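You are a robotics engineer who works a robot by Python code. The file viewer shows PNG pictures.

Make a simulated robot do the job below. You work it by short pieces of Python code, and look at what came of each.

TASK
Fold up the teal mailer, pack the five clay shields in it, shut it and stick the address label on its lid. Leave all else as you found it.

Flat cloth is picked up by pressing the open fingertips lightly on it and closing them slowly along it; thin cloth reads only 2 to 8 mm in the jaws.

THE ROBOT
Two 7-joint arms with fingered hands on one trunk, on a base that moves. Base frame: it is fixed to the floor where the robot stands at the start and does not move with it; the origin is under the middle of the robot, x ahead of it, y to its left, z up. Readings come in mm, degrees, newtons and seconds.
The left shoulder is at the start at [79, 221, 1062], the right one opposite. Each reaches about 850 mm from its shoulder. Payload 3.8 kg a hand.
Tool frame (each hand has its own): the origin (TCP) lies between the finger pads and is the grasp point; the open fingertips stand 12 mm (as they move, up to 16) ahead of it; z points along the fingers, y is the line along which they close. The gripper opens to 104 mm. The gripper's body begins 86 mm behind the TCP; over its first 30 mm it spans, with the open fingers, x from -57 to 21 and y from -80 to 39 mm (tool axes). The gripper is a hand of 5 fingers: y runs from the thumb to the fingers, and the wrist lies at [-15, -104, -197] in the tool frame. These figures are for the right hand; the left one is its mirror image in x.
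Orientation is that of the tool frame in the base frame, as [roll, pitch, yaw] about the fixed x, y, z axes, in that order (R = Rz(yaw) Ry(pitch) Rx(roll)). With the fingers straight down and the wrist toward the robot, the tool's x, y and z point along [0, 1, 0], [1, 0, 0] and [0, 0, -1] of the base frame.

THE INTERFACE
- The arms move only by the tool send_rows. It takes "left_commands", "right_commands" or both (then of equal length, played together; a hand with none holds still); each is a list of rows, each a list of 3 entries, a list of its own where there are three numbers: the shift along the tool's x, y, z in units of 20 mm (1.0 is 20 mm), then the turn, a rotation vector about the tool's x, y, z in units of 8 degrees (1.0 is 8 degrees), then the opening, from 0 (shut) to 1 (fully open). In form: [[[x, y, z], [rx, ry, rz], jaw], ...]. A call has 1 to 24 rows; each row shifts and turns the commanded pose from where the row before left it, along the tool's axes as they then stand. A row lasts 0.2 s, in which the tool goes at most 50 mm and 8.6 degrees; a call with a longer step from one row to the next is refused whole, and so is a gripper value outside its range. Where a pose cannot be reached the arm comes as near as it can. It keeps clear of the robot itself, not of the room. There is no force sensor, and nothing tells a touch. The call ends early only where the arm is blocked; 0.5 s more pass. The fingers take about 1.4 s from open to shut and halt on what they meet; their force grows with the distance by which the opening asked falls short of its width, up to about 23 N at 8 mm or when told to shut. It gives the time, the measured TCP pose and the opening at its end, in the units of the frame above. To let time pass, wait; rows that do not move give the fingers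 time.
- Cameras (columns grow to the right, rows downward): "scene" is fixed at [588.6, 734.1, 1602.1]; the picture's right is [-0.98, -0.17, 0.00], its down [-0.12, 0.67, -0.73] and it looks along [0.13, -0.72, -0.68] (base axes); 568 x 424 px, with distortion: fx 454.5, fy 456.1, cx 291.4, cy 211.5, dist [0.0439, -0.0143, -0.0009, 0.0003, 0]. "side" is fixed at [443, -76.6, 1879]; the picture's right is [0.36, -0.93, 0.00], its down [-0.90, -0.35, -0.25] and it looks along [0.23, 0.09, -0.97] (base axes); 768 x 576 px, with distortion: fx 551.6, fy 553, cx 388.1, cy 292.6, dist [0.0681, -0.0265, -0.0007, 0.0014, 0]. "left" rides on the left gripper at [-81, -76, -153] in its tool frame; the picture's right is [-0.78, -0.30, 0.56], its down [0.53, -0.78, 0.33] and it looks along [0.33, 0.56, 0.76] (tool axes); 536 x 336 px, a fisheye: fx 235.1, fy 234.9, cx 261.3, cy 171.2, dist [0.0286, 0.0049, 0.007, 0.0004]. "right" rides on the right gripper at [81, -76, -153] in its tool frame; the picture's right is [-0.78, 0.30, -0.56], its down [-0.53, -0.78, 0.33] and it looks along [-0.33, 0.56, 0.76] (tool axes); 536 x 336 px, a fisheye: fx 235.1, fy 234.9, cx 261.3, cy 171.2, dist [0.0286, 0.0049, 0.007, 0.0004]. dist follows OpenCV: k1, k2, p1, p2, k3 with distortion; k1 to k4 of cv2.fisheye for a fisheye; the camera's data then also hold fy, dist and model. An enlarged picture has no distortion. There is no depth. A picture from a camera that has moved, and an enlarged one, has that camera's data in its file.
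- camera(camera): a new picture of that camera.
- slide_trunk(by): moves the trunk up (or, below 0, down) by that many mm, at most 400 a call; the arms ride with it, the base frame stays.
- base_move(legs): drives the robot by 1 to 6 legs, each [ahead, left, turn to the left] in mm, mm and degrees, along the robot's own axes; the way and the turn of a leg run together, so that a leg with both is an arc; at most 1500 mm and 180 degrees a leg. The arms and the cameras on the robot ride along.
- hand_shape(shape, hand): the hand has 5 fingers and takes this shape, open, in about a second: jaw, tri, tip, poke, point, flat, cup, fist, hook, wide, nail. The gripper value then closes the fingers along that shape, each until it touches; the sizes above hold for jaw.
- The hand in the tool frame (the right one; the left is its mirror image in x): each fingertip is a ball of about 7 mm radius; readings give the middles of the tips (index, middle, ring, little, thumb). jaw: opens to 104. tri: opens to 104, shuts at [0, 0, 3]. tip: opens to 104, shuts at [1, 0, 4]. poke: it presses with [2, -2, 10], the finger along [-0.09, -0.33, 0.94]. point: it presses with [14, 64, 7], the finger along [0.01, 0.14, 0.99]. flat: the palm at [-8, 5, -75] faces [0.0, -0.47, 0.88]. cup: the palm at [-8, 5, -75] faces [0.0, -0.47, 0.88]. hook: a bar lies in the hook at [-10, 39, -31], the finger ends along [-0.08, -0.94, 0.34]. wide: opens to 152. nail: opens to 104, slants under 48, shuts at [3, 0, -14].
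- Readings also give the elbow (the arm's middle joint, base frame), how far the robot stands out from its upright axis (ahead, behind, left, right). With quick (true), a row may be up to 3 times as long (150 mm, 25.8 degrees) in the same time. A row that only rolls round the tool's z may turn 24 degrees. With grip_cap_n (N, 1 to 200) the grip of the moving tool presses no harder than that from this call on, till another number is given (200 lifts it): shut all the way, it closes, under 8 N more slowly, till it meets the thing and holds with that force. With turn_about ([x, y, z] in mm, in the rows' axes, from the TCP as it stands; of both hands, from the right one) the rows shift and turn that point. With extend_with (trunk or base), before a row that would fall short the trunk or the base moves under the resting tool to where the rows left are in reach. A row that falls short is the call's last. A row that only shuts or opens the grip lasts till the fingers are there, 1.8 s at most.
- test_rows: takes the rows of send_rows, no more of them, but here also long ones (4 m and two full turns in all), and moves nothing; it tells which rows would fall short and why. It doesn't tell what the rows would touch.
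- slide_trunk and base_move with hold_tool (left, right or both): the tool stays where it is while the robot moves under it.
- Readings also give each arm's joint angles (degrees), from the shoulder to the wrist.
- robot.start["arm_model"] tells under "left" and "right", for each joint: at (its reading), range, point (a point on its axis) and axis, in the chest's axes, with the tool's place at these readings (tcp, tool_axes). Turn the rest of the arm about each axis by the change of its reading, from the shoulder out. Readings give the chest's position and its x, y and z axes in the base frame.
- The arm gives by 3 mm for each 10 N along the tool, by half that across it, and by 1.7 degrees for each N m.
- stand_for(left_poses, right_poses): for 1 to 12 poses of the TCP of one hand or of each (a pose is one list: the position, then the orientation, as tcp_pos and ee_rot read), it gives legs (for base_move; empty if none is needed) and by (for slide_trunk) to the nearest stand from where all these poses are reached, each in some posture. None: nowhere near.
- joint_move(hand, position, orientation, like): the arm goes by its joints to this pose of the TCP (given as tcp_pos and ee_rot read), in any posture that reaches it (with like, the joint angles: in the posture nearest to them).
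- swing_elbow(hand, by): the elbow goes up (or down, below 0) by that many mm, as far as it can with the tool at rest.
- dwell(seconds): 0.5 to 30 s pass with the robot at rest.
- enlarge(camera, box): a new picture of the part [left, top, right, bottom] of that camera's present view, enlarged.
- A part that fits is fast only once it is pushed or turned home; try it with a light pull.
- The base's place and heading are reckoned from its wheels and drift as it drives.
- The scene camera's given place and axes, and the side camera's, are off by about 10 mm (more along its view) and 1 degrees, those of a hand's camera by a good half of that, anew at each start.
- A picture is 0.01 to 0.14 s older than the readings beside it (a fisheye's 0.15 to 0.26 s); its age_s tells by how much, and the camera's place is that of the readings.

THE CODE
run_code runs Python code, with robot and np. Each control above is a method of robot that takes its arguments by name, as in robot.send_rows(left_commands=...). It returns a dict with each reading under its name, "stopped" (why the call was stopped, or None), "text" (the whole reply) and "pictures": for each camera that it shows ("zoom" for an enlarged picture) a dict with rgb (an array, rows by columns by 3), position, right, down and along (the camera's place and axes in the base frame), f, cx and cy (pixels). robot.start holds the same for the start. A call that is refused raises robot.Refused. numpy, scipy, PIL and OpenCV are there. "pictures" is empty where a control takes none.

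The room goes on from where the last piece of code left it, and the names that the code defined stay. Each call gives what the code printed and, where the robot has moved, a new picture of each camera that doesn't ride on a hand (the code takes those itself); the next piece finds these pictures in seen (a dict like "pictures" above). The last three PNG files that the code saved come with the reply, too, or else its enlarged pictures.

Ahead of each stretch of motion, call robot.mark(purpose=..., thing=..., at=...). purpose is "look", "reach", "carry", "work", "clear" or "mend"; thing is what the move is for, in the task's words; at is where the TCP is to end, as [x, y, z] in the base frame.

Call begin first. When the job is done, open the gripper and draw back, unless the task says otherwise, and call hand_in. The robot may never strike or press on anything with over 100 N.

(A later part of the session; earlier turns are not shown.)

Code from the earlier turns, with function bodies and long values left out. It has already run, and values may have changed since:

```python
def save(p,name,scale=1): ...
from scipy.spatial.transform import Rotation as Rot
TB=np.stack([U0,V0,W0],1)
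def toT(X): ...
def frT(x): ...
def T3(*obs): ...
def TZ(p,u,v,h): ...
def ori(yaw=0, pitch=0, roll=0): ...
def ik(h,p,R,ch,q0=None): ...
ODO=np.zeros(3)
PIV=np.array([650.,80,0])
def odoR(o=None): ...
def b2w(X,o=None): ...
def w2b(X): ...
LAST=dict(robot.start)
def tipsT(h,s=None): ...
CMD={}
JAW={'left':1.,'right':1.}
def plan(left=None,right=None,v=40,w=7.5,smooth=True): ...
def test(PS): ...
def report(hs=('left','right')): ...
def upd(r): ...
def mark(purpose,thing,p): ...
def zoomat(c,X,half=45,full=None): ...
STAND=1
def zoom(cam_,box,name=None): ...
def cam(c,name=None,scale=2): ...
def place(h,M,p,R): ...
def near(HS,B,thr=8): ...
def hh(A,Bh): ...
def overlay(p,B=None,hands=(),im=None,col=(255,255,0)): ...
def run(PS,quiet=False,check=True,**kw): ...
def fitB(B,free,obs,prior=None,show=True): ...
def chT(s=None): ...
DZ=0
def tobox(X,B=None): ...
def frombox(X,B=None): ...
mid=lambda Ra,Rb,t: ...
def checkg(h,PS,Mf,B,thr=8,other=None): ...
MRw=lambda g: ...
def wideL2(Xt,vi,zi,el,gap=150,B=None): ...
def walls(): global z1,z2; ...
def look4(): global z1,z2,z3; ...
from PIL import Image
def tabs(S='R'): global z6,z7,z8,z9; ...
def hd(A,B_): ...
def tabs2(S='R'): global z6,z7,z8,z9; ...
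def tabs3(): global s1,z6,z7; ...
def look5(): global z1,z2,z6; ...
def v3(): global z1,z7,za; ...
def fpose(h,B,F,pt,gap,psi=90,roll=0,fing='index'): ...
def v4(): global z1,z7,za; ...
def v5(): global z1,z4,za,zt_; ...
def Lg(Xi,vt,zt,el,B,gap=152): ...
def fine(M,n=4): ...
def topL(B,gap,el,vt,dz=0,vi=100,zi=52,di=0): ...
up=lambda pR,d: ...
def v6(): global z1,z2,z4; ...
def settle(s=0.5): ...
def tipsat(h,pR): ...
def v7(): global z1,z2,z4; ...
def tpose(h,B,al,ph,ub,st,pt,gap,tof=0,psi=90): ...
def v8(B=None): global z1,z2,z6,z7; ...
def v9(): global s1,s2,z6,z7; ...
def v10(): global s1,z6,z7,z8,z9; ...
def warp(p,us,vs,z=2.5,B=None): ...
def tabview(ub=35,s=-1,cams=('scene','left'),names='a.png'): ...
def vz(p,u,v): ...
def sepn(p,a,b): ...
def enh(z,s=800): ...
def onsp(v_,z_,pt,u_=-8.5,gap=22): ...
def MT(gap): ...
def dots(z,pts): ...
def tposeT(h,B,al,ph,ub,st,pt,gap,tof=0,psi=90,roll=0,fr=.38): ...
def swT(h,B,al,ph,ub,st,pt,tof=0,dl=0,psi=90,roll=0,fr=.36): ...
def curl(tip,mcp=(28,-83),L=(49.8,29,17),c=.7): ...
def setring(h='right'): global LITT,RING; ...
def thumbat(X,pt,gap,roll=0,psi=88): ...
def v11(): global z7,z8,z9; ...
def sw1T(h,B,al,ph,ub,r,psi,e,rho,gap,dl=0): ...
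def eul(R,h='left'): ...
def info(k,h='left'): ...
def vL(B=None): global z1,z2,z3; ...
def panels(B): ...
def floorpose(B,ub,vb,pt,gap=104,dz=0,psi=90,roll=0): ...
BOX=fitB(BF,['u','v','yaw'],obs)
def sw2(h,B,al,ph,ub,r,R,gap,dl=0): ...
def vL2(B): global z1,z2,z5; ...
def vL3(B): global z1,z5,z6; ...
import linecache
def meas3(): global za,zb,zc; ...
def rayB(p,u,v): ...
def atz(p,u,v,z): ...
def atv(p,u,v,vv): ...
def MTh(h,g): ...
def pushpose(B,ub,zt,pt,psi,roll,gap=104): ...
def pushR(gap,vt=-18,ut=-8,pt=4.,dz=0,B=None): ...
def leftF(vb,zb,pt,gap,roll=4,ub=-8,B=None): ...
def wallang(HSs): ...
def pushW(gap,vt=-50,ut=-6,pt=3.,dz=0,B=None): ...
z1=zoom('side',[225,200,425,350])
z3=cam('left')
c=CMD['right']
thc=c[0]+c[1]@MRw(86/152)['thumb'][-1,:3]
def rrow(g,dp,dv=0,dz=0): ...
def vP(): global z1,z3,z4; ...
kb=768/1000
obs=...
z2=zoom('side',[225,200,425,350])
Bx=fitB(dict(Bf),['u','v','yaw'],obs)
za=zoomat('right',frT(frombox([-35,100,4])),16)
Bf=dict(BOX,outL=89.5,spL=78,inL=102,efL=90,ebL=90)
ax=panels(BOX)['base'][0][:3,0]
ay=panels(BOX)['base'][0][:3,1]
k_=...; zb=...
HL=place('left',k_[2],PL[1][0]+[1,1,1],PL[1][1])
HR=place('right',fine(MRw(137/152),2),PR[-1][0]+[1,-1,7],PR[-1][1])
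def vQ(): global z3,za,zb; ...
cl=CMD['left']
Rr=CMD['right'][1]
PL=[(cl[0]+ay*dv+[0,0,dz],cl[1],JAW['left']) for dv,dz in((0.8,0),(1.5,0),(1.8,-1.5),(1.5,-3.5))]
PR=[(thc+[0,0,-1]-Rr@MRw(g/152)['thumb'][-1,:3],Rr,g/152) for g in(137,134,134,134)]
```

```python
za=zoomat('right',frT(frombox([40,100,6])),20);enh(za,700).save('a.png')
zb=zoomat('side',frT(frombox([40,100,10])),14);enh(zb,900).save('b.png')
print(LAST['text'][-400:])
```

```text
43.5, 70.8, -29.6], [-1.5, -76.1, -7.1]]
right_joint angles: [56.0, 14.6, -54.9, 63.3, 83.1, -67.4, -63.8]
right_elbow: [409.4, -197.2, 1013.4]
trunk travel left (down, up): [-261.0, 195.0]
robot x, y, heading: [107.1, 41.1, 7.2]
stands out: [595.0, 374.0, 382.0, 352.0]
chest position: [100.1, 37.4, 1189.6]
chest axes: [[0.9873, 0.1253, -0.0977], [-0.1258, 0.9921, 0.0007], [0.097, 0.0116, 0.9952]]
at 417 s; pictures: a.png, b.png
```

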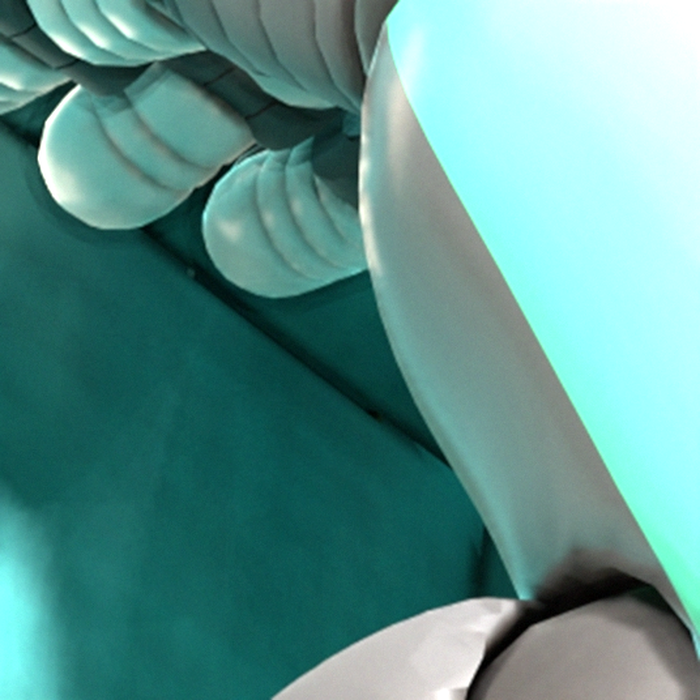

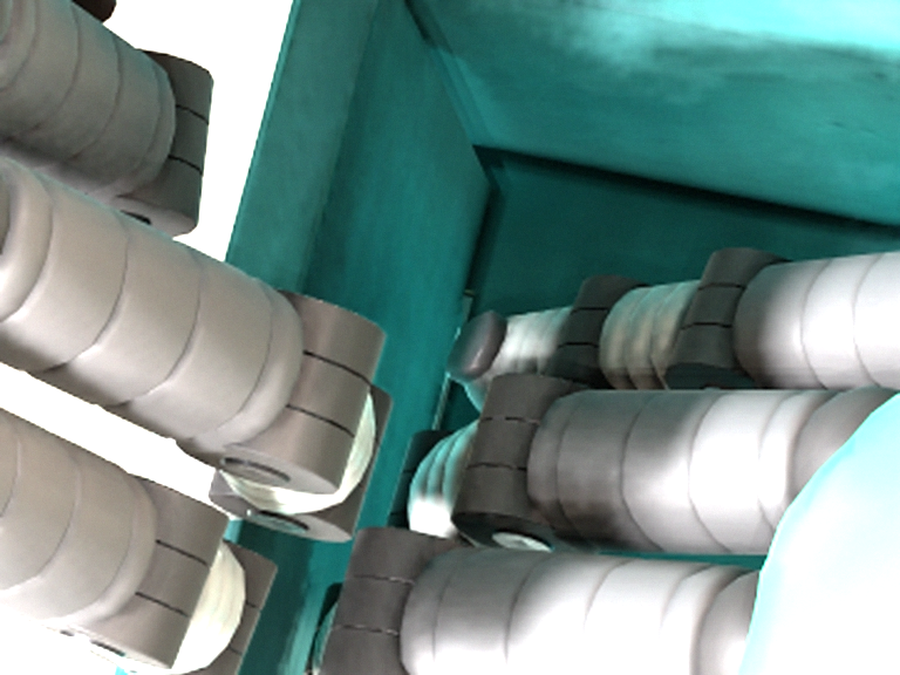

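```python
SH0=dict(red=(300,162),yellow=(135,-258),blue=(50,-314),orange=(-22,-303),green=(150,-380))
ZS={};fs=cam('side');fc=cam('scene');ims=[];ims2=[]
for n,(u,v) in SH0.items():
    a=zoomat('side',frT([u,v,5]),17,fs);b=zoomat('scene',frT([u,v,5]),17 if n!='red' else 19,fc);ZS[n]=(a,b)
    ims.append(np.array(Image.fromarray(a['rgb']).resize((512,384),Image.LANCZOS)));ims2.append(np.array(Image.fromarray(b['rgb']).resize((512,384),Image.LANCZOS)))
bl=np.zeros_like(ims[0])
Image.fromarray(np.vstack([np.hstack(ims[:3]),np.hstack(ims[3:]+[bl])])).save('a.png');Image.fromarray(np.vstack([np.hstack(ims2[:3]),np.hstack(ims2[3:]+[bl])])).save('b.png')
```

```text
at 417 s; pictures: a.png, b.png
```

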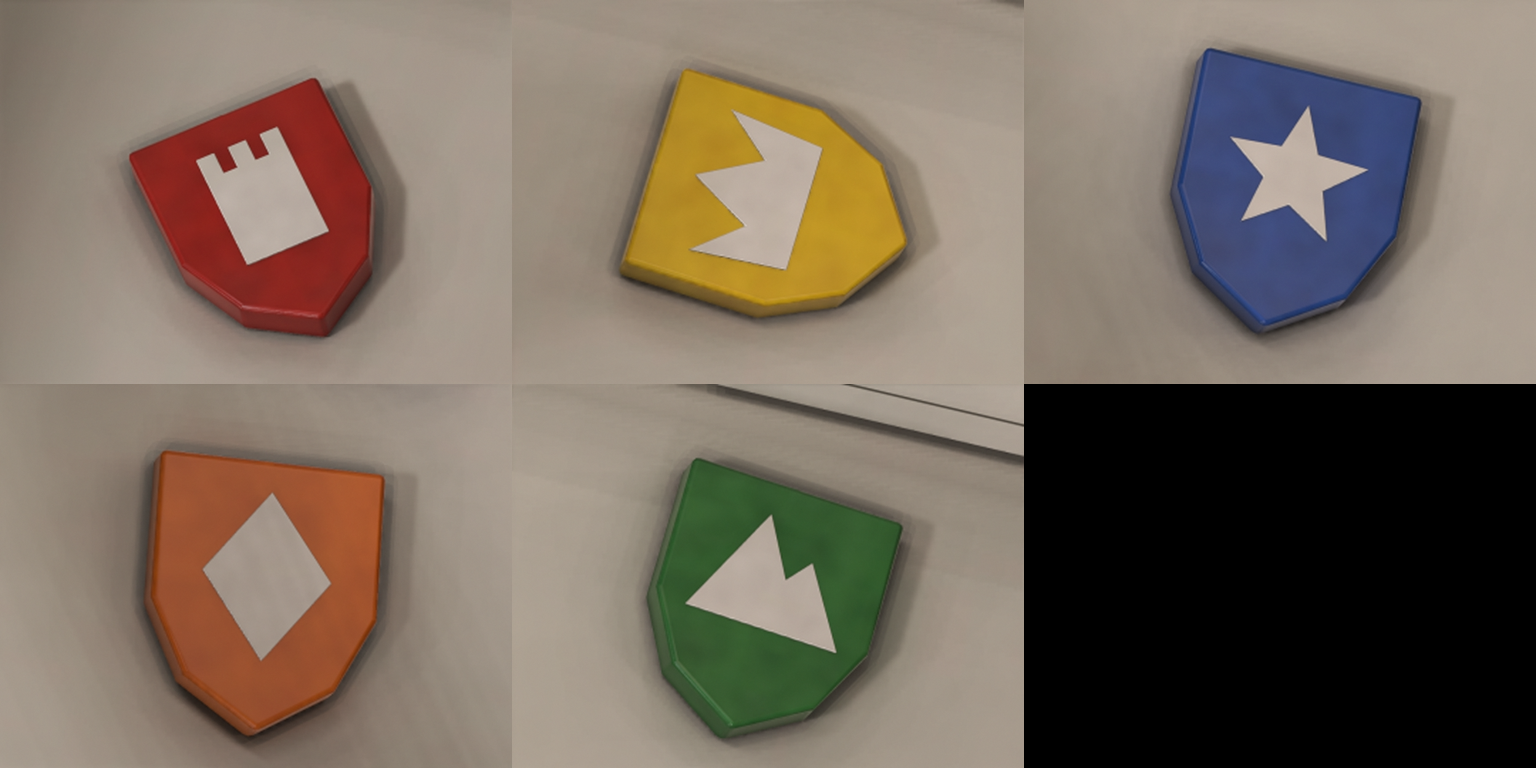

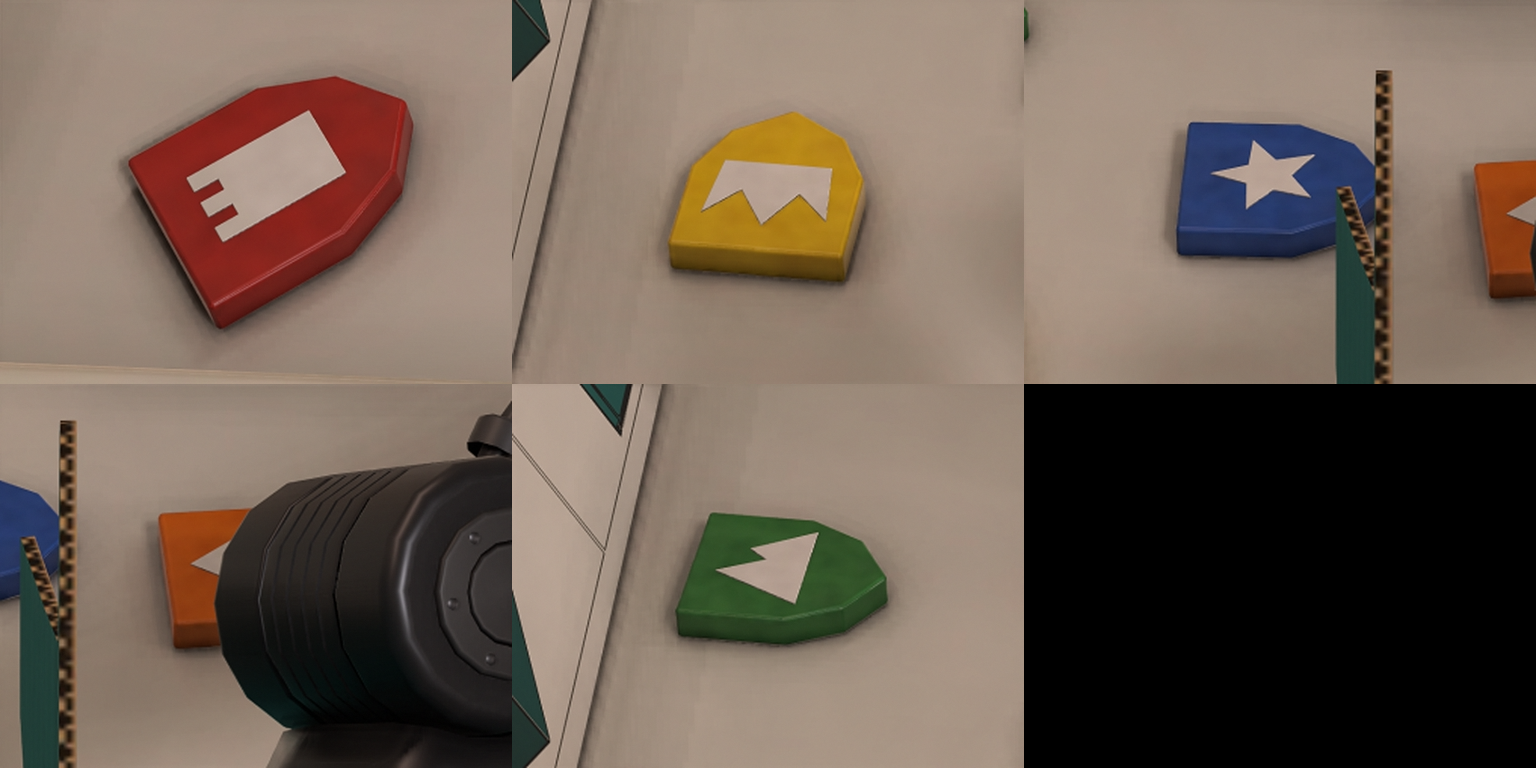

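```python
offs=dict(red=(0,0),yellow=(512,0),blue=(1024,0),orange=(0,384),green=(512,384))
ptsS=dict(red=[(130,155),(317,78),(323,316)],yellow=[(622,261),(685,69),(905,239)],blue=[(1207,48),(1421,99),(1263,323)],orange=[(162,451),(384,477),(255,726)],green=[(695,458),(903,525),(728,726)])
ptsC=dict(red=[(215,307),(129,159),(405,101)],yellow=[(846,257),(669,243),(795,113)],blue=[(1178,227),(1189,122),None],orange=[(173,622),(160,513),None],green=[(677,611),(711,513),(886,577)])
SHD={}
for n in SH0:
    a,b=ZS[n];o=offs[n];P_=[]
    for s_,c_ in zip(ptsS[n],ptsC[n]):
        us,vs=(s_[0]-o[0])*1.5,(s_[1]-o[1])*1.5;X1=TZ(a,us,vs,9.5)
        if c_:
            uc,vc=(c_[0]-o[0])*568/512,(c_[1]-o[1])*421/384;X,e=T3((a,us,vs),(b,uc,vc));print(n,np.round(X1,1),np.round(X,1),np.round(e,1))
        P_.append(X1)
    P_=np.array(P_);m=(P_[0]+P_[1])/2;d=(P_[2]-m)[:2];w=(P_[1]-P_[0])[:2]
    a1=np.degrees(np.arctan2(d[1],d[0]));a2=np.degrees(np.arctan2(w[1],w[0]))-90;a2=(a2-a1+180)%360-180+a1
    hdg=(a1+a2)/2;dv=np.array([np.cos(np.radians(hdg)),np.sin(np.radians(hdg))])
    SHD[n]=dict(top=m[:2],hdg=hdg,d=dv);print('  ->',n,'width',np.linalg.norm(w).round(1),'len',np.linalg.norm(d).round(1),'heading of point',round(a1,1),round(a2,1),'top mid',m[:2].round(1))
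b=ZS['red'][1];print(TZ(b,221*568/512,328*421/384,0.3),TZ(b,215*568/512,307*421/384,10))
a=ZS['orange'][0];print(TZ(a,152*1.5,(593-384)*1.5,9.5),TZ(a,181*1.5,(673-384)*1.5,9.5),TZ(a,162*1.5,(451-384)*1.5,9.5))
```

```text
red [299.2 187.9   9.5] [299.8 188.4   7.9] [0.2 0.2]
red [325.3 155.9   9.5] [326.5 156.4   7.7] [0.1 0.1]
red [273.9 140.3   9.5] [274.8 140.8   7.7] [0. 0.]
  -> red width 41.3 len 49.7 heading of point -140.5 -140.7 top mid [312.2 171.9]
yellow [ 112.9 -232.5    9.5] [ 113.1 -232.6    8.4] [0.2 0.2]
yellow [ 154.  -236.5    9.5] [ 155.1 -236.8    7.4] [0.2 0.2]
yellow [ 130.4 -284.4    9.5] [ 131.  -284.6    7.7] [0.1 0.1]
  -> yellow width 41.3 len 49.9 heading of point -93.5 -95.5 top mid [ 133.5 -234.5]
blue [  72.2 -293.9    9.5] [  72.8 -294.1    8.4] [0.2 0.2]
blue [  72.2 -335.1    9.5] [  73.2 -335.6    7.5] [0.3 0.3]
  -> blue width 41.2 len 49.9 heading of point 179.7 180.0 top mid [  72.2 -314.5]
orange [  -4.5 -280.7    9.5] [  -3.5 -281.1    7.9] [0.6 0.6]
orange [   0.6 -321.8    9.5] [   1.3 -322.2    7.9] [0.3 0.3]
  -> orange width 41.4 len 49.5 heading of point -172.8 -172.9 top mid [  -2.  -301.3]
green [ 168.5 -361.8    9.5] [ 169.6 -362.3    7.3] [0.1 0.1]
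green [ 164.8 -403.1    9.5] [ 166.  -403.7    7. ] [0.2 0.2]
green [ 116.8 -377.2    9.5] [ 117.7 -377.6    7.8] [0.3 0.3]
  -> green width 41.4 len 50.1 heading of point 174.0 174.9 top mid [ 166.7 -382.4]
[300.2 188.4   0.3] [298.7 189.7  10. ]
[ -31.3 -284.2    9.5] [ -44.7 -292.3    9.5] [  -4.5 -280.7    9.5]
at 417 s; pictures: none, as the robot has not moved
```

```python
zs=zoom('side',[150,300,560,576]);save(zs,'a.png',1.5)
zc=zoom('scene',[330,200,568,424]);save(zc,'b.png',1.8)
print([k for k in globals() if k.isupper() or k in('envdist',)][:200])
```

```text
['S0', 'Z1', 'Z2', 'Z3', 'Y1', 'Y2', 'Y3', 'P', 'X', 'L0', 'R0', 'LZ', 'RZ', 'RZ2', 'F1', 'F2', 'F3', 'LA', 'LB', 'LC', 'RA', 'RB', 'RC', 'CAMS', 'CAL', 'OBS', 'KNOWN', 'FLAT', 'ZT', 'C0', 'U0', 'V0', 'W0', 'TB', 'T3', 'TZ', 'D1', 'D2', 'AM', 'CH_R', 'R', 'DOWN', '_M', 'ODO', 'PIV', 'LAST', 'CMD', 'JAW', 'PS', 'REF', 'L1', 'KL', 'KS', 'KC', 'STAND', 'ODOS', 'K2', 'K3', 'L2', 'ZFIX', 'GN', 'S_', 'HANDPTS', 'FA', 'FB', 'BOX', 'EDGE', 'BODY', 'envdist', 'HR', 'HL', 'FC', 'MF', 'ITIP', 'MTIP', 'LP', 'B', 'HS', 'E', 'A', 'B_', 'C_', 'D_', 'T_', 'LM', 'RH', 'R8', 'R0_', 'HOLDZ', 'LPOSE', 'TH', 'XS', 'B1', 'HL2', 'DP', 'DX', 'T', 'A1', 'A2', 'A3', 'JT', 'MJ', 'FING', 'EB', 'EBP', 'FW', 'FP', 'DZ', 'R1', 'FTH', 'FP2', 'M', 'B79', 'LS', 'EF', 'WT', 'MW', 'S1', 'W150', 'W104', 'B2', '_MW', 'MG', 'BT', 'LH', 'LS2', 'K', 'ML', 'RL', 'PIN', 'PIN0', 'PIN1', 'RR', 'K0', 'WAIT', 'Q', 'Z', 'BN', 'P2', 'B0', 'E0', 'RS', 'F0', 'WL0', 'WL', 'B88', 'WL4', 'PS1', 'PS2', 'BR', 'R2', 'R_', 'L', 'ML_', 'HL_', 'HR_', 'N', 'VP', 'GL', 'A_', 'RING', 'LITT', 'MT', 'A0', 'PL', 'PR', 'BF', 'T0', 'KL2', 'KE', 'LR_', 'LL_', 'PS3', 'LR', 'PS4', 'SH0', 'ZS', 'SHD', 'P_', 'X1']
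at 417 s; pictures: a.png, b.png
```

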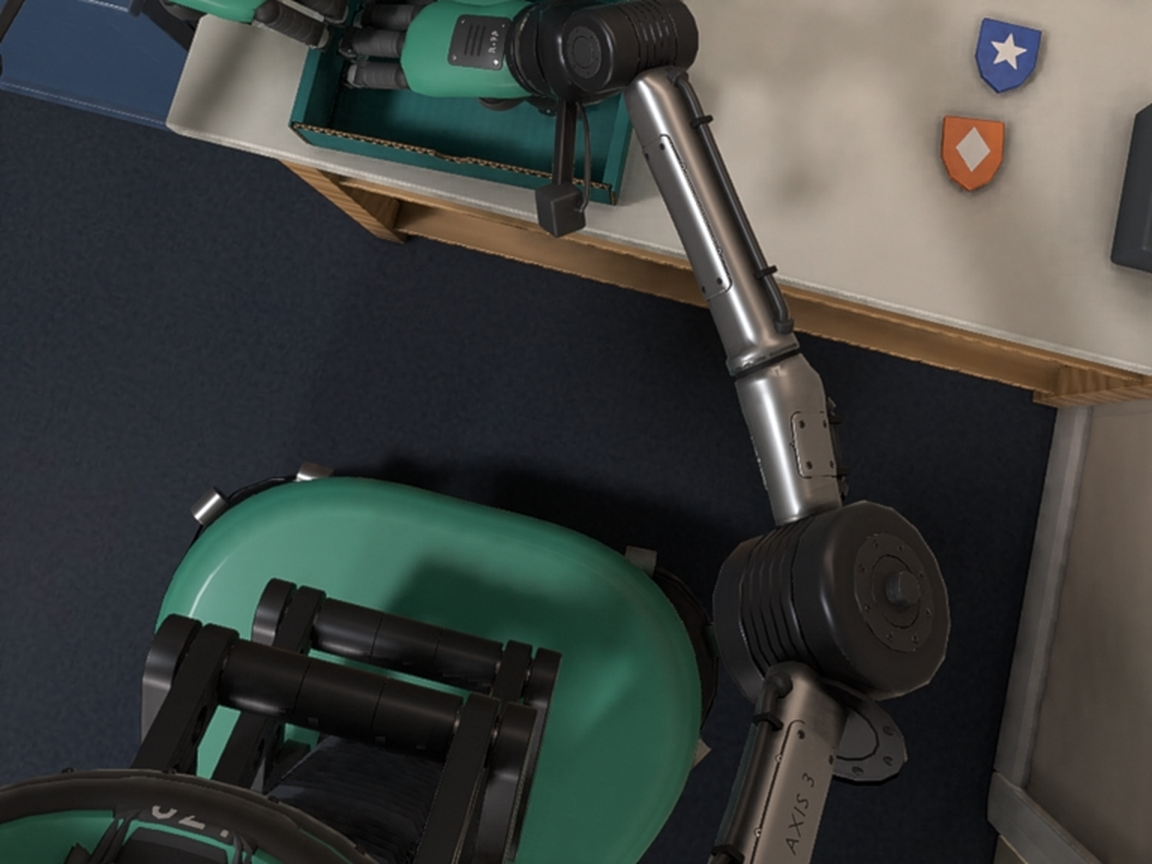

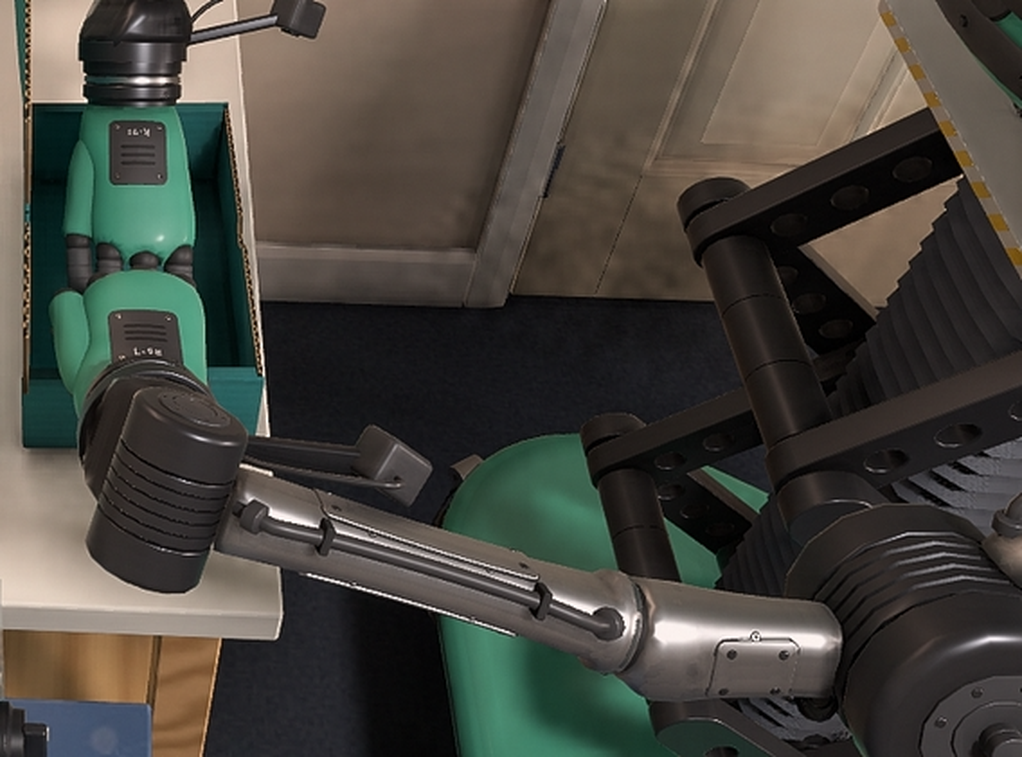

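```python
for nm,(u,v),hs in[('wheel L',(315,465),(-740,-700)),('wheel R',(641,549),(-740,-700)),('base front',(480,503),(-600,-500)),('leg foot',(403,243),(-800,)),('stretcher',(600,281),(-650,-600)),('cabinet',(90,108),(-800,-700))]:
    print(nm,[np.round(TZ(zs,u/1.5,v/1.5,h)) for h in hs])
print('knee up',T3((zs,517/1.5,712/1.5),(zc,712/1.8,190/1.8)),'knee low',T3((zs,546/1.5,665/1.5),(zc,610/1.8,425/1.8)))
print('robot',np.round(toT(b2w([LAST['robot x, y, heading'][0],LAST['robot x, y, heading'][1],0]))),ODO,PIV,STAND,DZ)
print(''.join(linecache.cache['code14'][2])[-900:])
def poseb(p,R): return w2b(frT(p)).tolist()+Rot.from_matrix(odoR().T@TB@R).as_euler('xyz',degrees=True).tolist()
gr=np.r_[SHD['red']['top']+17*SHD['red']['d'],11];print(gr)
for roll in (0,20,40):
    R=ori(SHD['red']['hdg']+90,0,roll);print(roll,np.round(R[:,2],2),np.round(gr+R@[15,-104,-197]),robot.stand_for(left_poses=[poseb(gr,R)])['text'][:300])
```

```text
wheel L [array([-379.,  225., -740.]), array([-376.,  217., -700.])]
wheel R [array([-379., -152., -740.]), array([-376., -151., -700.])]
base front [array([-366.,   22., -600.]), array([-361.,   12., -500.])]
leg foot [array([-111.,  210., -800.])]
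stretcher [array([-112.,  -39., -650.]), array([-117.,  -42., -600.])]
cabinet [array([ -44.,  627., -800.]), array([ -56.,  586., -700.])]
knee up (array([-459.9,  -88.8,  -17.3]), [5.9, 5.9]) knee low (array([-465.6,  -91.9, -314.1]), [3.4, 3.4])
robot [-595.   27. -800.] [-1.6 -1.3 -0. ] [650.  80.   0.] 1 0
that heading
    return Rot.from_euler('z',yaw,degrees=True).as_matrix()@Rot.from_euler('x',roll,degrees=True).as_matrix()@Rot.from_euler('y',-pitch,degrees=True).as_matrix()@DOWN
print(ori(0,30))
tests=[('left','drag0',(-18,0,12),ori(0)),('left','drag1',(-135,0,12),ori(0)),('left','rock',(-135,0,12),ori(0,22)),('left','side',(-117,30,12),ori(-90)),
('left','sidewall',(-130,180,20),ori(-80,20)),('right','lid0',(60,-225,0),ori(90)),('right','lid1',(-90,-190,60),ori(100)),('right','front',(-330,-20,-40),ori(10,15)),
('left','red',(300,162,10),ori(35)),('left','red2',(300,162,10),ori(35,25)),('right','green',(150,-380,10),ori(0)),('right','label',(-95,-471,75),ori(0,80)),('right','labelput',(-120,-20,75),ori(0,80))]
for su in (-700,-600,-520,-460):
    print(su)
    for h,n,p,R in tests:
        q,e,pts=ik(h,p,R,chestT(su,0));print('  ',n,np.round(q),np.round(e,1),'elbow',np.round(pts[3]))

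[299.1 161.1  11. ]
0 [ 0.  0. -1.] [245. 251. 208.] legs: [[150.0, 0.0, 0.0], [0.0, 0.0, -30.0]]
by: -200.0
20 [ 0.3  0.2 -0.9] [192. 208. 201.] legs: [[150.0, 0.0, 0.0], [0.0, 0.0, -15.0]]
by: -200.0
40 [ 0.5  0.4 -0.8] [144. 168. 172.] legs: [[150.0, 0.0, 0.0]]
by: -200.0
at 417 s; pictures: scene, side
```

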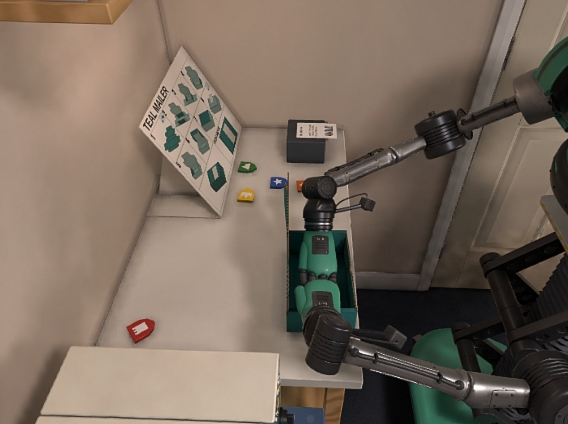

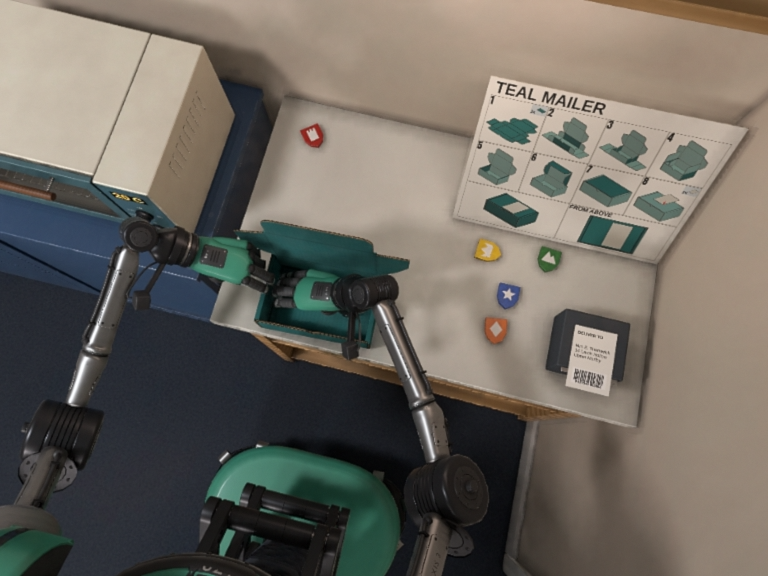

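```python
BOX.update(outL=90,spL=90,inL=90,efL=90,ebL=90,front=90,back=90.8)
def gpose(n,h,roll=0,back=17,z=11.):
    s=SHD[n];yaw=(s['hdg']-90 if h=='right' else s['hdg']+90);yaw=(yaw+180)%360-180
    if n=='yellow': yaw=s['hdg']+90
    return np.r_[s['top']+back*s['d'],z],ori(yaw,0,roll)
DRV=np.array([200,-45,-50.])
gO=gpose('orange','right');gR_=gpose('red','left',10)
wR=(gO[0]+[0,0,70]-DRV,gO[1]);wL=(np.array([50,240,235.])-DRV,gR_[1])
print(wR[0],wL[0],np.round(gO[1][:,1],2),np.round(gR_[1][:,1],2))
cr=CMD['right'];cl=CMD['left']
kr=[(cr[0]+[0,-4,14],cr[1],118/152,6),(cr[0]+[-4,-10,50],cr[1],110/152,25),(np.array([-90,15,105.]),cr[1],104/152,35),(np.array([-160,-110,135.]),mid(cr[1],wR[1],.6),104/152,45),(wR[0],wR[1],104/152,45)]
kl=[(cl[0]+[0,.3,2],cl[1],None,1),(cl[0]+[0,3,22],cl[1],None,10),(cl[0]+[-14,25,75],mid(cl[1],wL[1],.1),40/104,30),(wL[0],wL[1],60/104,40)]
PS5=plan(left=kl,right=kr)
for i in range(len(PS5['left'])): print(np.round(PS5['left'][i][0]),np.round(PS5['right'][i][0]),round(PS5['right'][i][2]*152))
checkg('right',PS5,lambda j:fine(MRw(j),2),BOX,thr=12);checkg('left',PS5,lambda j:fine(MTh('left',j*104),2),BOX,thr=12);test(PS5)
print(min(hd(place('right',MRw(a[2]),*a[:2]),place('left',MTh('left',b[2]*104),*b[:2])) for a,b in zip(PS5['right'],PS5['left'])))
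# reach check at the planned stand
ch0=chT();chN=(ch0[0]+DRV+[20,0,0],Rot.from_euler('y',2.5,degrees=True).as_matrix()@ch0[1])
for nm,h,k in[('red','left',gR_),('green','right',gpose('green','right',-8)),('yellow','right',gpose('yellow','right')),('blue','right',gpose('blue','right')),('orange','right',gO),('put0','right',(frombox([-7,42,14]),ori(2.6))),('put90','right',(frombox([-10,28,14]),ori(92.6))),('put90b','right',(frombox([-10,-40,14]),ori(92.6))),('over90','right',(frombox([-10,28,100]),ori(92.6))),('over0','right',(frombox([-7,42,100]),ori(2.6))),('Lput0','left',(frombox([-7,-52,14]),ori(2.6,0,10))),('Lput90','left',(frombox([-10,40,14]),ori(-87.4,0,10))),('Lover90','left',(frombox([-10,40,100]),ori(-87.4,0,10)))]:
    q,e,pts,m_=ik(h,k[0],k[1],chN,LAST[h+'_joint angles']);wr=k[0]+k[1]@[15 if h=='left' else -15,-104,-197];sh=chN[0]+chN[1]@[39.7,221.1 if h=='left' else -221.1,0]
    print(nm,np.round(q),np.round(e,1),'dist',round(np.linalg.norm(wr-sh)),'elbow',np.round(pts[3]))
```

```text
[-218.8 -258.4  131. ] [-150.  285.  285.] [-0.1  1.   0. ] [ 0.6 -0.8  0. ]
[-65. 158.  59.] [-71.  55.   2.] 130
[-65. 158.  60.] [-71.  53.   8.] 124
[-65. 159.  61.] [-71.  51.  16.] 118
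[-65. 159.  68.] [-73.  48.  39.] 112
[-65. 161.  78.] [-78.  40.  67.] 108
[-68. 166.  95.] [-86.  22.  98.] 105
[-75. 177. 121.] [-100.   -2.  114.] 104
[-83. 189. 145.] [-121.  -38.  126.] 104
[-92. 203. 170.] [-145.  -80.  133.] 104
[-103.  218.  194.] [-165. -120.  135.] 104
[-115.  235.  220.] [-182. -159.  135.] 104
[-128.  254.  246.] [-198. -199.  134.] 104
[-143.  275.  273.] [-213. -240.  132.] 104
[-150.  285.  285.] [-219. -258.  131.] 104
right 14 rows {'thumb/table': (-8.9, 0), 'thumb/base': (-8.0, 0), 'middle/base': (4.6, 0), 'index/base': (5.5, 0), 'middle/inL': (5.7, 0), 'index/inL': (5.8, 0), 'ring/inL': (5.8, 0), 'middle/table': (6.6, 0), 'index/table': (7.5, 0), 'ring/base': (8.3, 0), 'index/efL': (9.3, 0), 'ring/ebL': (9.3, 0), 'middle/efL': (9.4, 0), 'middle/ebL': (10.2, 0), 'ring/table': (10.3, 0), 'middle/outL': (11.7, 0), 'index/outL': (11.8, 0), 'ring/outL': (11.8, 0)}
left 14 rows {'index/inL': (-8.0, 2), 'middle/inL': (-7.9, 2), 'middle/spL': (-7.4, 3), 'index/spL': (-7.0, 3), 'index/outL': (-2.7, 3), 'middle/outL': (-2.7, 3), 'index/efL': (-2.0, 0), 'middle/ebL': (1.3, 0), 'middle/efL': (6.3, 0), 'wrist/oven': (7.6, 0), 'index/ebL': (10.9, 0)}
left 14 rows: every row is in reach
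left fingertips at the last pose, as now bent (base frame): [[524.0, 336.0, 1081.0], [537.0, 348.0, 1084.0], [522.0, 370.0, 1145.0], [528.0, 378.0, 1154.0], [503.0, 368.0, 1084.0]]
right 14 rows: every row is in reach
right fingertips at the last pose, as now bent (base frame): [[491.0, -126.0, 937.0], [507.0, -121.0, 936.0], [523.0, -116.0, 940.0], [539.0, -116.0, 960.0], [535.0, -268.0, 938.0]]
2.710665405627413
red [ 61.  21. -35.  56.  56. -63. -43.] [0. 0.] dist 576 elbow [-105.  290.  187.]
green [ 52.  56. -39.  70. 100. -79. -88.] [0. 0.] dist 543 elbow [-202. -473.  220.]
yellow [ 43.  56. -48. 114.  33. -71.  54.] [0. 0.] dist 391 elbow [-222. -473.  198.]
blue [ 41.  66. -39.  94. 105. -77. -76.] [0. 0.] dist 466 elbow [-249. -500.  230.]
orange [ 23.  76. -29. 109. 109. -73. -79.] [0. 0.] dist 407 elbow [-295. -522.  259.]
put0 [  6.  -9. -57. 118. -36. -98.  40.] [0. 0.] dist 370 elbow [-339. -170.   49.]
put90 [ 58.  28. -74. 116.  65. -65. -14.] [0. 0.] dist 379 elbow [-129. -353.  166.]
put90b [ 54.  40. -68. 123.  70. -64. -21.] [0. 0.] dist 350 elbow [-163. -411.  174.]
over90 [ 73.  29. -74. 120.  77. -67.  -6.] [0. 0.] dist 361 elbow [ -93. -356.  229.]
over0 [ 110.    4. -103.  123.   61.  -90.  119.] [0. 0.] dist 351 elbow [ -54. -234.  390.]
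Lput0 [ -6.  -8. -48. 129. -48. -96.  24.] [0. 0.] dist 322 elbow [-394.  137.   52.]
Lput90 [ 17.  58. -32. 138.  66. -64. -36.] [0. 0.] dist 280 elbow [-293.  440.  173.]
Lover90 [ 36.  65. -36. 143.  80. -67. -27.] [1.8 0.3] dist 254 elbow [-256.  458.  224.]
at 417 s; pictures: scene, side
```

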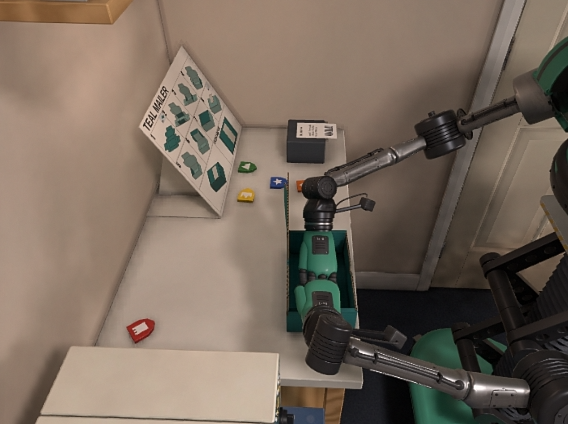

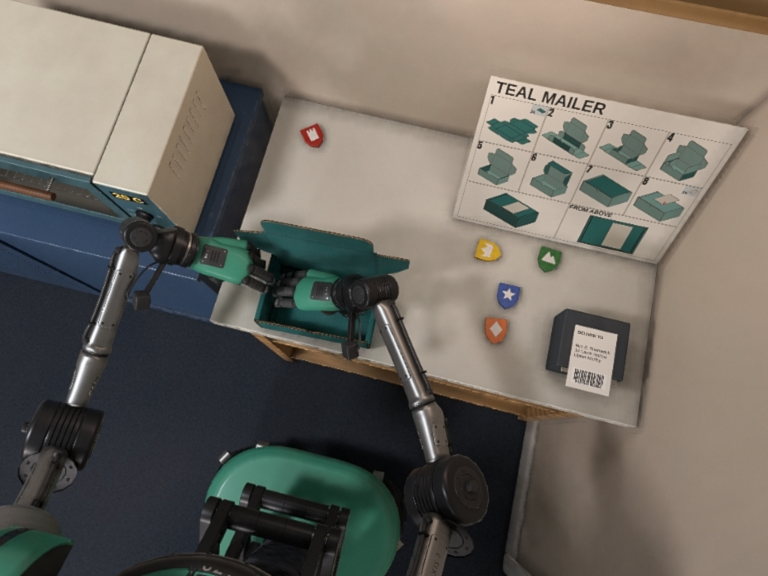

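```python
gG=gpose('green','right',-8);gR_=gpose('red','left',10)
wR=(gG[0]+[-6,0,85]-DRV,gG[1]);wL=(gR_[0]+[-25,15,185]-DRV,gR_[1]);print(wR[0],wL[0])
kr=[(cr[0]+[0,-6,14],cr[1],114/152,6),(cr[0]+[-4,-24,50],cr[1],104/152,25),(np.array([-86,2,104.]),cr[1],104/152,35),(np.array([-100,-130,140.]),mid(cr[1],wR[1],.6),104/152,48),(wR[0],wR[1],104/152,48)]
kl=[(cl[0]+[0,.5,4],cl[1],None,2),(cl[0]+[0,4,24],cl[1],None,12),(cl[0]+[-10,34,80],mid(cl[1],wL[1],.15),36/104,35),(np.array([-50,232,225.]),mid(cl[1],wL[1],.6),56/104,40),(wL[0],wL[1],62/104,40)]
PS5=plan(left=kl,right=kr)
checkg('right',PS5,lambda j:fine(MRw(j),2),BOX,thr=25);checkg('left',PS5,lambda j:fine(MTh('left',j*104),2),BOX,thr=25);test(PS5)
print([round(hd(place('right',MRw(a[2]),*a[:2]),place('left',MTh('left',b[2]*104),*b[:2]))) for a,b in zip(PS5['right'],PS5['left'])])
print([np.round(p[0]).tolist() for p in PS5['left']])
```

```text
[ -56.3 -335.8  146. ] [ 74.1 221.1 246. ]
right 16 rows {'thumb/table': (-9.2, 0), 'thumb/base': (-8.3, 0), 'middle/base': (4.3, 0), 'index/base': (5.1, 0), 'middle/inL': (5.9, 0), 'index/inL': (5.9, 0), 'ring/inL': (5.9, 0), 'middle/table': (6.3, 0), 'index/table': (7.1, 0), 'ring/base': (7.9, 0), 'index/efL': (9.4, 0), 'ring/ebL': (9.4, 0), 'middle/efL': (9.5, 0), 'ring/table': (9.9, 0), 'middle/ebL': (10.3, 0), 'middle/outL': (11.9, 0), 'index/outL': (11.9, 0), 'ring/outL': (11.9, 0), 'little/inL': (14.2, 0), 'middle/spL': (16.5, 0), 'thumb/inR': (16.5, 6), 'thumb/spR': (16.5, 6), 'thumb/apron': (16.8, 0), 'little/ebL': (17.7, 0), 'ring/efL': (17.8, 0), 'thumb/outR': (19.5, 6), 'wrist/wingR': (19.6, 0), 'little/outL': (20.2, 0), 'wrist/lid': (20.8, 0), 'index/ebL': (21.0, 0), 'palm/lid': (21.3, 0), 'little/lid': (21.3, 0), 'thumb/efR': (21.3, 5), 'wrist/tuck': (22.7, 0), 'little/back':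 (23.2, 0), 'ring/spL': (23.3, 0), 'index/spL': (24.8, 0)}
left 16 rows {'index/inL': (-8.1, 2), 'middle/inL': (-8.0, 2), 'middle/spL': (-7.6, 3), 'index/spL': (-7.0, 3), 'index/outL': (-2.8, 3), 'middle/outL': (-2.8, 3), 'index/efL': (-1.9, 0), 'middle/ebL': (1.3, 0), 'middle/efL': (6.4, 0), 'wrist/oven': (7.6, 0), 'index/ebL': (11.0, 0), 'little/wingL': (14.5, 0), 'palm/wingL': (14.6, 3), 'ring/outL': (18.0, 0), 'ring/spL': (18.0, 0), 'ring/inL': (19.3, 0), 'thumb/outL': (20.9, 0), 'thumb/efL': (23.4, 0), 'thumb/spL': (23.5, 3), 'thumb/ebL': (24.1, 0), 'ring/ebL': (24.6, 0)}
left 16 rows: every row is in reach
left fingertips at the last pose, as now bent (base frame): [[755.0, 301.0, 1041.0], [768.0, 313.0, 1044.0], [753.0, 335.0, 1105.0], [759.0, 342.0, 1114.0], [734.0, 332.0, 1045.0]]
right 16 rows: every row is in reach
right fingertips at the last pose, as now bent (base frame): [[677.0, -179.0, 952.0], [694.0, -178.0, 953.0], [709.0, -176.0, 959.0], [722.0, -180.0, 981.0], [688.0, -328.0, 954.0]]
[4, 5, 6, 10, 19, 31, 58, 99, 158, 220, 271, 312, 355, 397, 438, 456]
[[-65.0, 158.0, 59.0], [-65.0, 158.0, 60.0], [-65.0, 159.0, 62.0], [-65.0, 159.0, 68.0], [-65.0, 161.0, 78.0], [-67.0, 166.0, 93.0], [-73.0, 180.0, 117.0], [-75.0, 194.0, 143.0], [-72.0, 209.0, 172.0], [-63.0, 224.0, 202.0], [-52.0, 232.0, 223.0], [-37.0, 232.0, 231.0], [-13.0, 231.0, 238.0], [18.0, 229.0, 243.0], [56.0, 224.0, 246.0], [74.0, 221.0, 246.0]]
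at 417 s; pictures: scene, side
```

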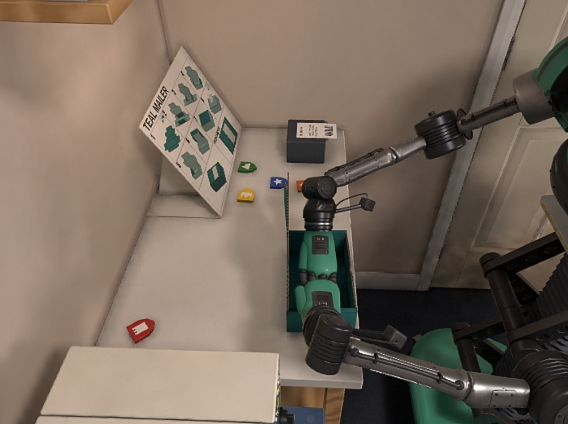

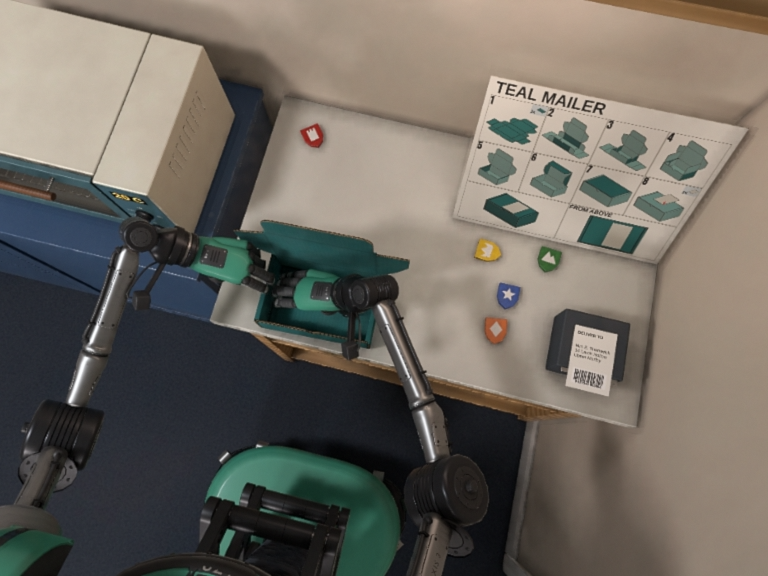

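```python
mark('clear','teal mailer left wall',PS5['left'][5][0])
run({h:PS5[h][:6] for h in PS5},quiet=True,grip_cap_n=200);settle()
za=zoomat('right',frT(frombox([0,100,25])),45);enh(za,800).save('a.png')
zb=zoomat('side',frT(frombox([0,60,30])),55);enh(zb,1000).save('b.png');report()
```

```text
left tcp [-64.3 170.3  92.4] err [ 2.8  3.8 -0.7] rot err [ 0.1 -0.2  0.2] gap 27.5 q [ 40.  22. -13.  80.  76. -92. -69.] elbow [-384.  351.  175.]
   tips [[-71.9, 149.5, 93.8], [-53.7, 151.8, 94.0], [-43.1, 191.8, 144.9], [-31.6, 195.7, 152.2], [-64.0, 190.3, 85.1]]
right tcp [-79.2  21.1  77.5] err [-0.3  0.1  2.9] rot err [ 0.2 -0.2  0. ] gap 104.7 q [ 57.  23. -51.  78.  86. -74. -56.] elbow [-333. -290.  226.]
   tips [[-87.7, 78.5, 81.4], [-70.6, 80.2, 80.8], [-54.2, 81.4, 85.9], [-38.9, 77.1, 103.0], [-76.3, -37.3, 68.6]]
at 420 s; pictures: scene, side, a.png, b.png
```

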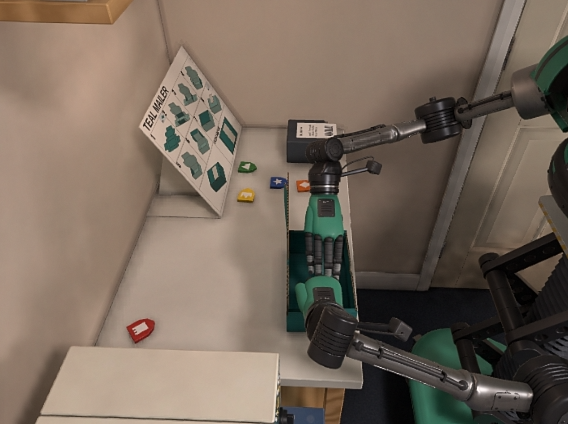

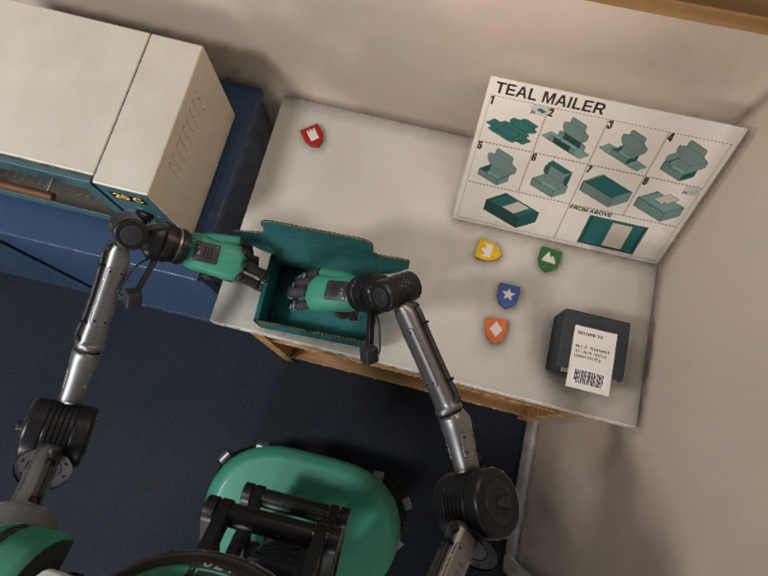

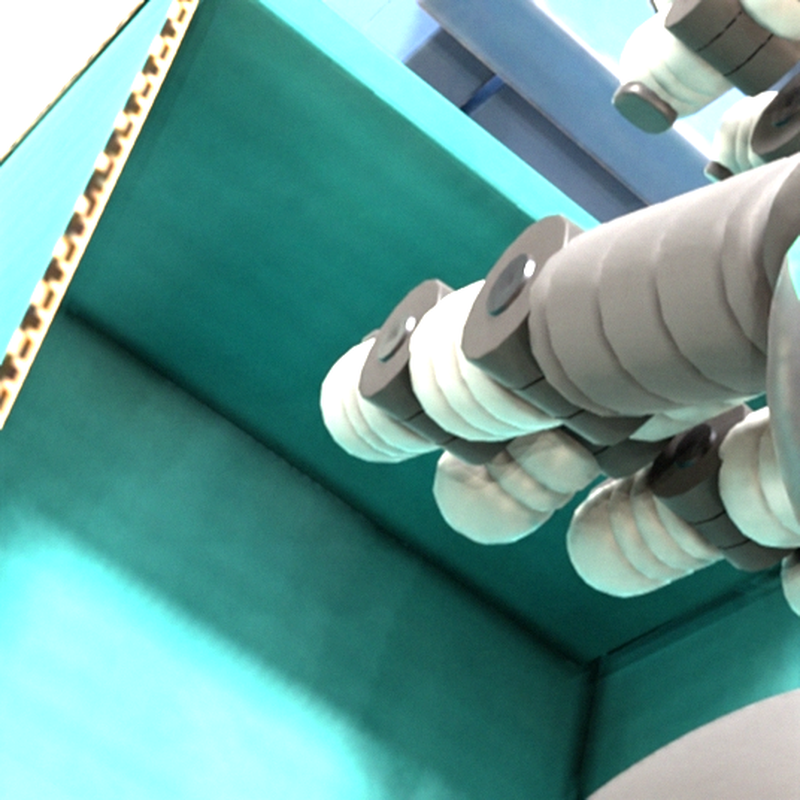

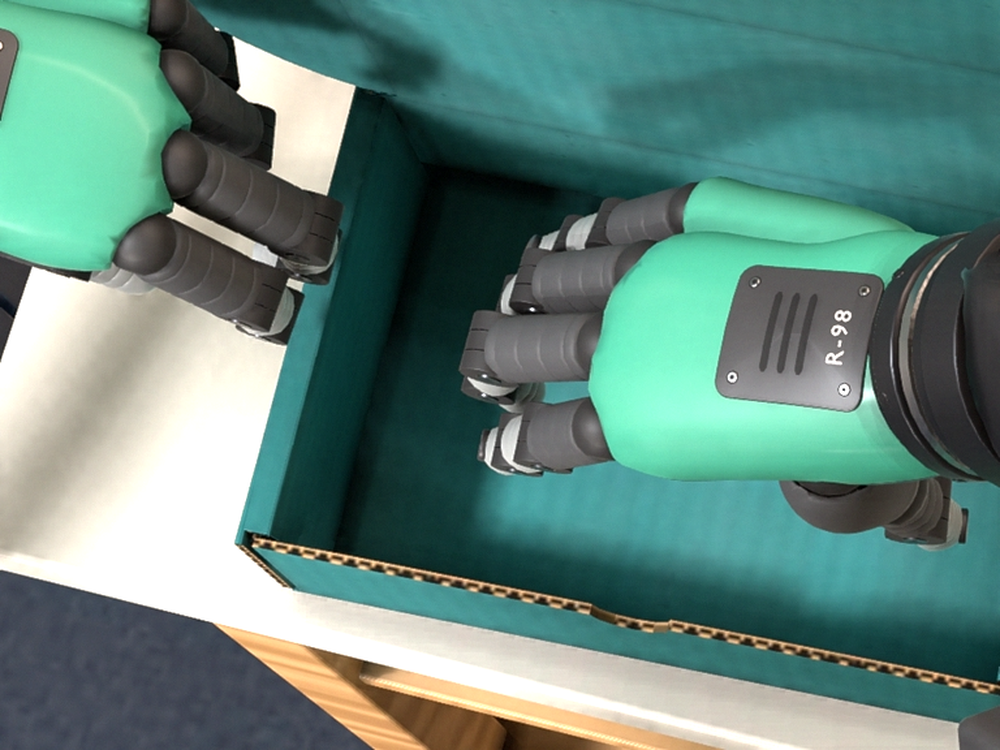

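```python
mark('reach','red and green clay shields',gR_[0])
run({h:PS5[h][6:] for h in PS5},quiet=True)
upd(robot.hand_shape(shape='tri',hand='right'));JAW['right']=1
report();print(LAST['trunk travel left (down, up)'],LAST['stands out'])
z1=zoom('side',[225,200,425,350]);Image.fromarray(overlay(z1,BOX)).resize((1152,864),Image.LANCZOS).save('a.png')
z2=zoom('scene',[255,215,405,345]);Image.fromarray(overlay(z2,BOX)).resize((1136,842),Image.LANCZOS).save('b.png')
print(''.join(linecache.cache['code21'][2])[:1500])
```

```text
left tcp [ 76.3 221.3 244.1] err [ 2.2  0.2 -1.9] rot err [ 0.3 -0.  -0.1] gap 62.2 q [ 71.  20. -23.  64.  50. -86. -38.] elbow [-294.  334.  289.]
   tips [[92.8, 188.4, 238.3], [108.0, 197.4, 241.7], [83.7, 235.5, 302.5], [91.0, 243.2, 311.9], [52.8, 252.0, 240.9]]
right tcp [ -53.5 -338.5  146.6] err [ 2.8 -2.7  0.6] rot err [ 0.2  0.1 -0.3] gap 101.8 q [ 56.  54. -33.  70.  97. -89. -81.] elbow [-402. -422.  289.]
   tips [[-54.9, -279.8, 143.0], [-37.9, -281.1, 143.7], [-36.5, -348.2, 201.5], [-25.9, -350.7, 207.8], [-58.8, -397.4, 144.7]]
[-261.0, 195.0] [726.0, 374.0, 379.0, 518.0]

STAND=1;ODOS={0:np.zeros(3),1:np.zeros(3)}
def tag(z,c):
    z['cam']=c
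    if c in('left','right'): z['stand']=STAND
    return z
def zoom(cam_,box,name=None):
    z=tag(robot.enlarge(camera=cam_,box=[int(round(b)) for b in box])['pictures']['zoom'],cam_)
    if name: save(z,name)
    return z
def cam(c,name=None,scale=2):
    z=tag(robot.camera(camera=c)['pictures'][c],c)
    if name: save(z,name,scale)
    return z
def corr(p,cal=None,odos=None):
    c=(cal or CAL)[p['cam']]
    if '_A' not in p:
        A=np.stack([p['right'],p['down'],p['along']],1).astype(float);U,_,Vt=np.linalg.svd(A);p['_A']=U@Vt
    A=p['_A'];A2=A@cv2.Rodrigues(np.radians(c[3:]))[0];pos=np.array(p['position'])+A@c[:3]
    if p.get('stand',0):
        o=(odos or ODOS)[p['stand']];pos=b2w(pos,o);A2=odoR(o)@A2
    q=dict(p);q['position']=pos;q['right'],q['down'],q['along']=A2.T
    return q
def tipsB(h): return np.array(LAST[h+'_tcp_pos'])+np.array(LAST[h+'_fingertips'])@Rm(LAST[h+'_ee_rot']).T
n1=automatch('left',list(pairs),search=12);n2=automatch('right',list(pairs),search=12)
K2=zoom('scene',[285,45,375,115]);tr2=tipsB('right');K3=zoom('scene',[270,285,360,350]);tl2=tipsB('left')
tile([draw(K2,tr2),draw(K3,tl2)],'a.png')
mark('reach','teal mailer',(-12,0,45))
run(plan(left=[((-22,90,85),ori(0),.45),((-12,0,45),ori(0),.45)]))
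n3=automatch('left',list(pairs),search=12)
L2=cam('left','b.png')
at 423 s; pictures: scene, side, a.png, b.png
```

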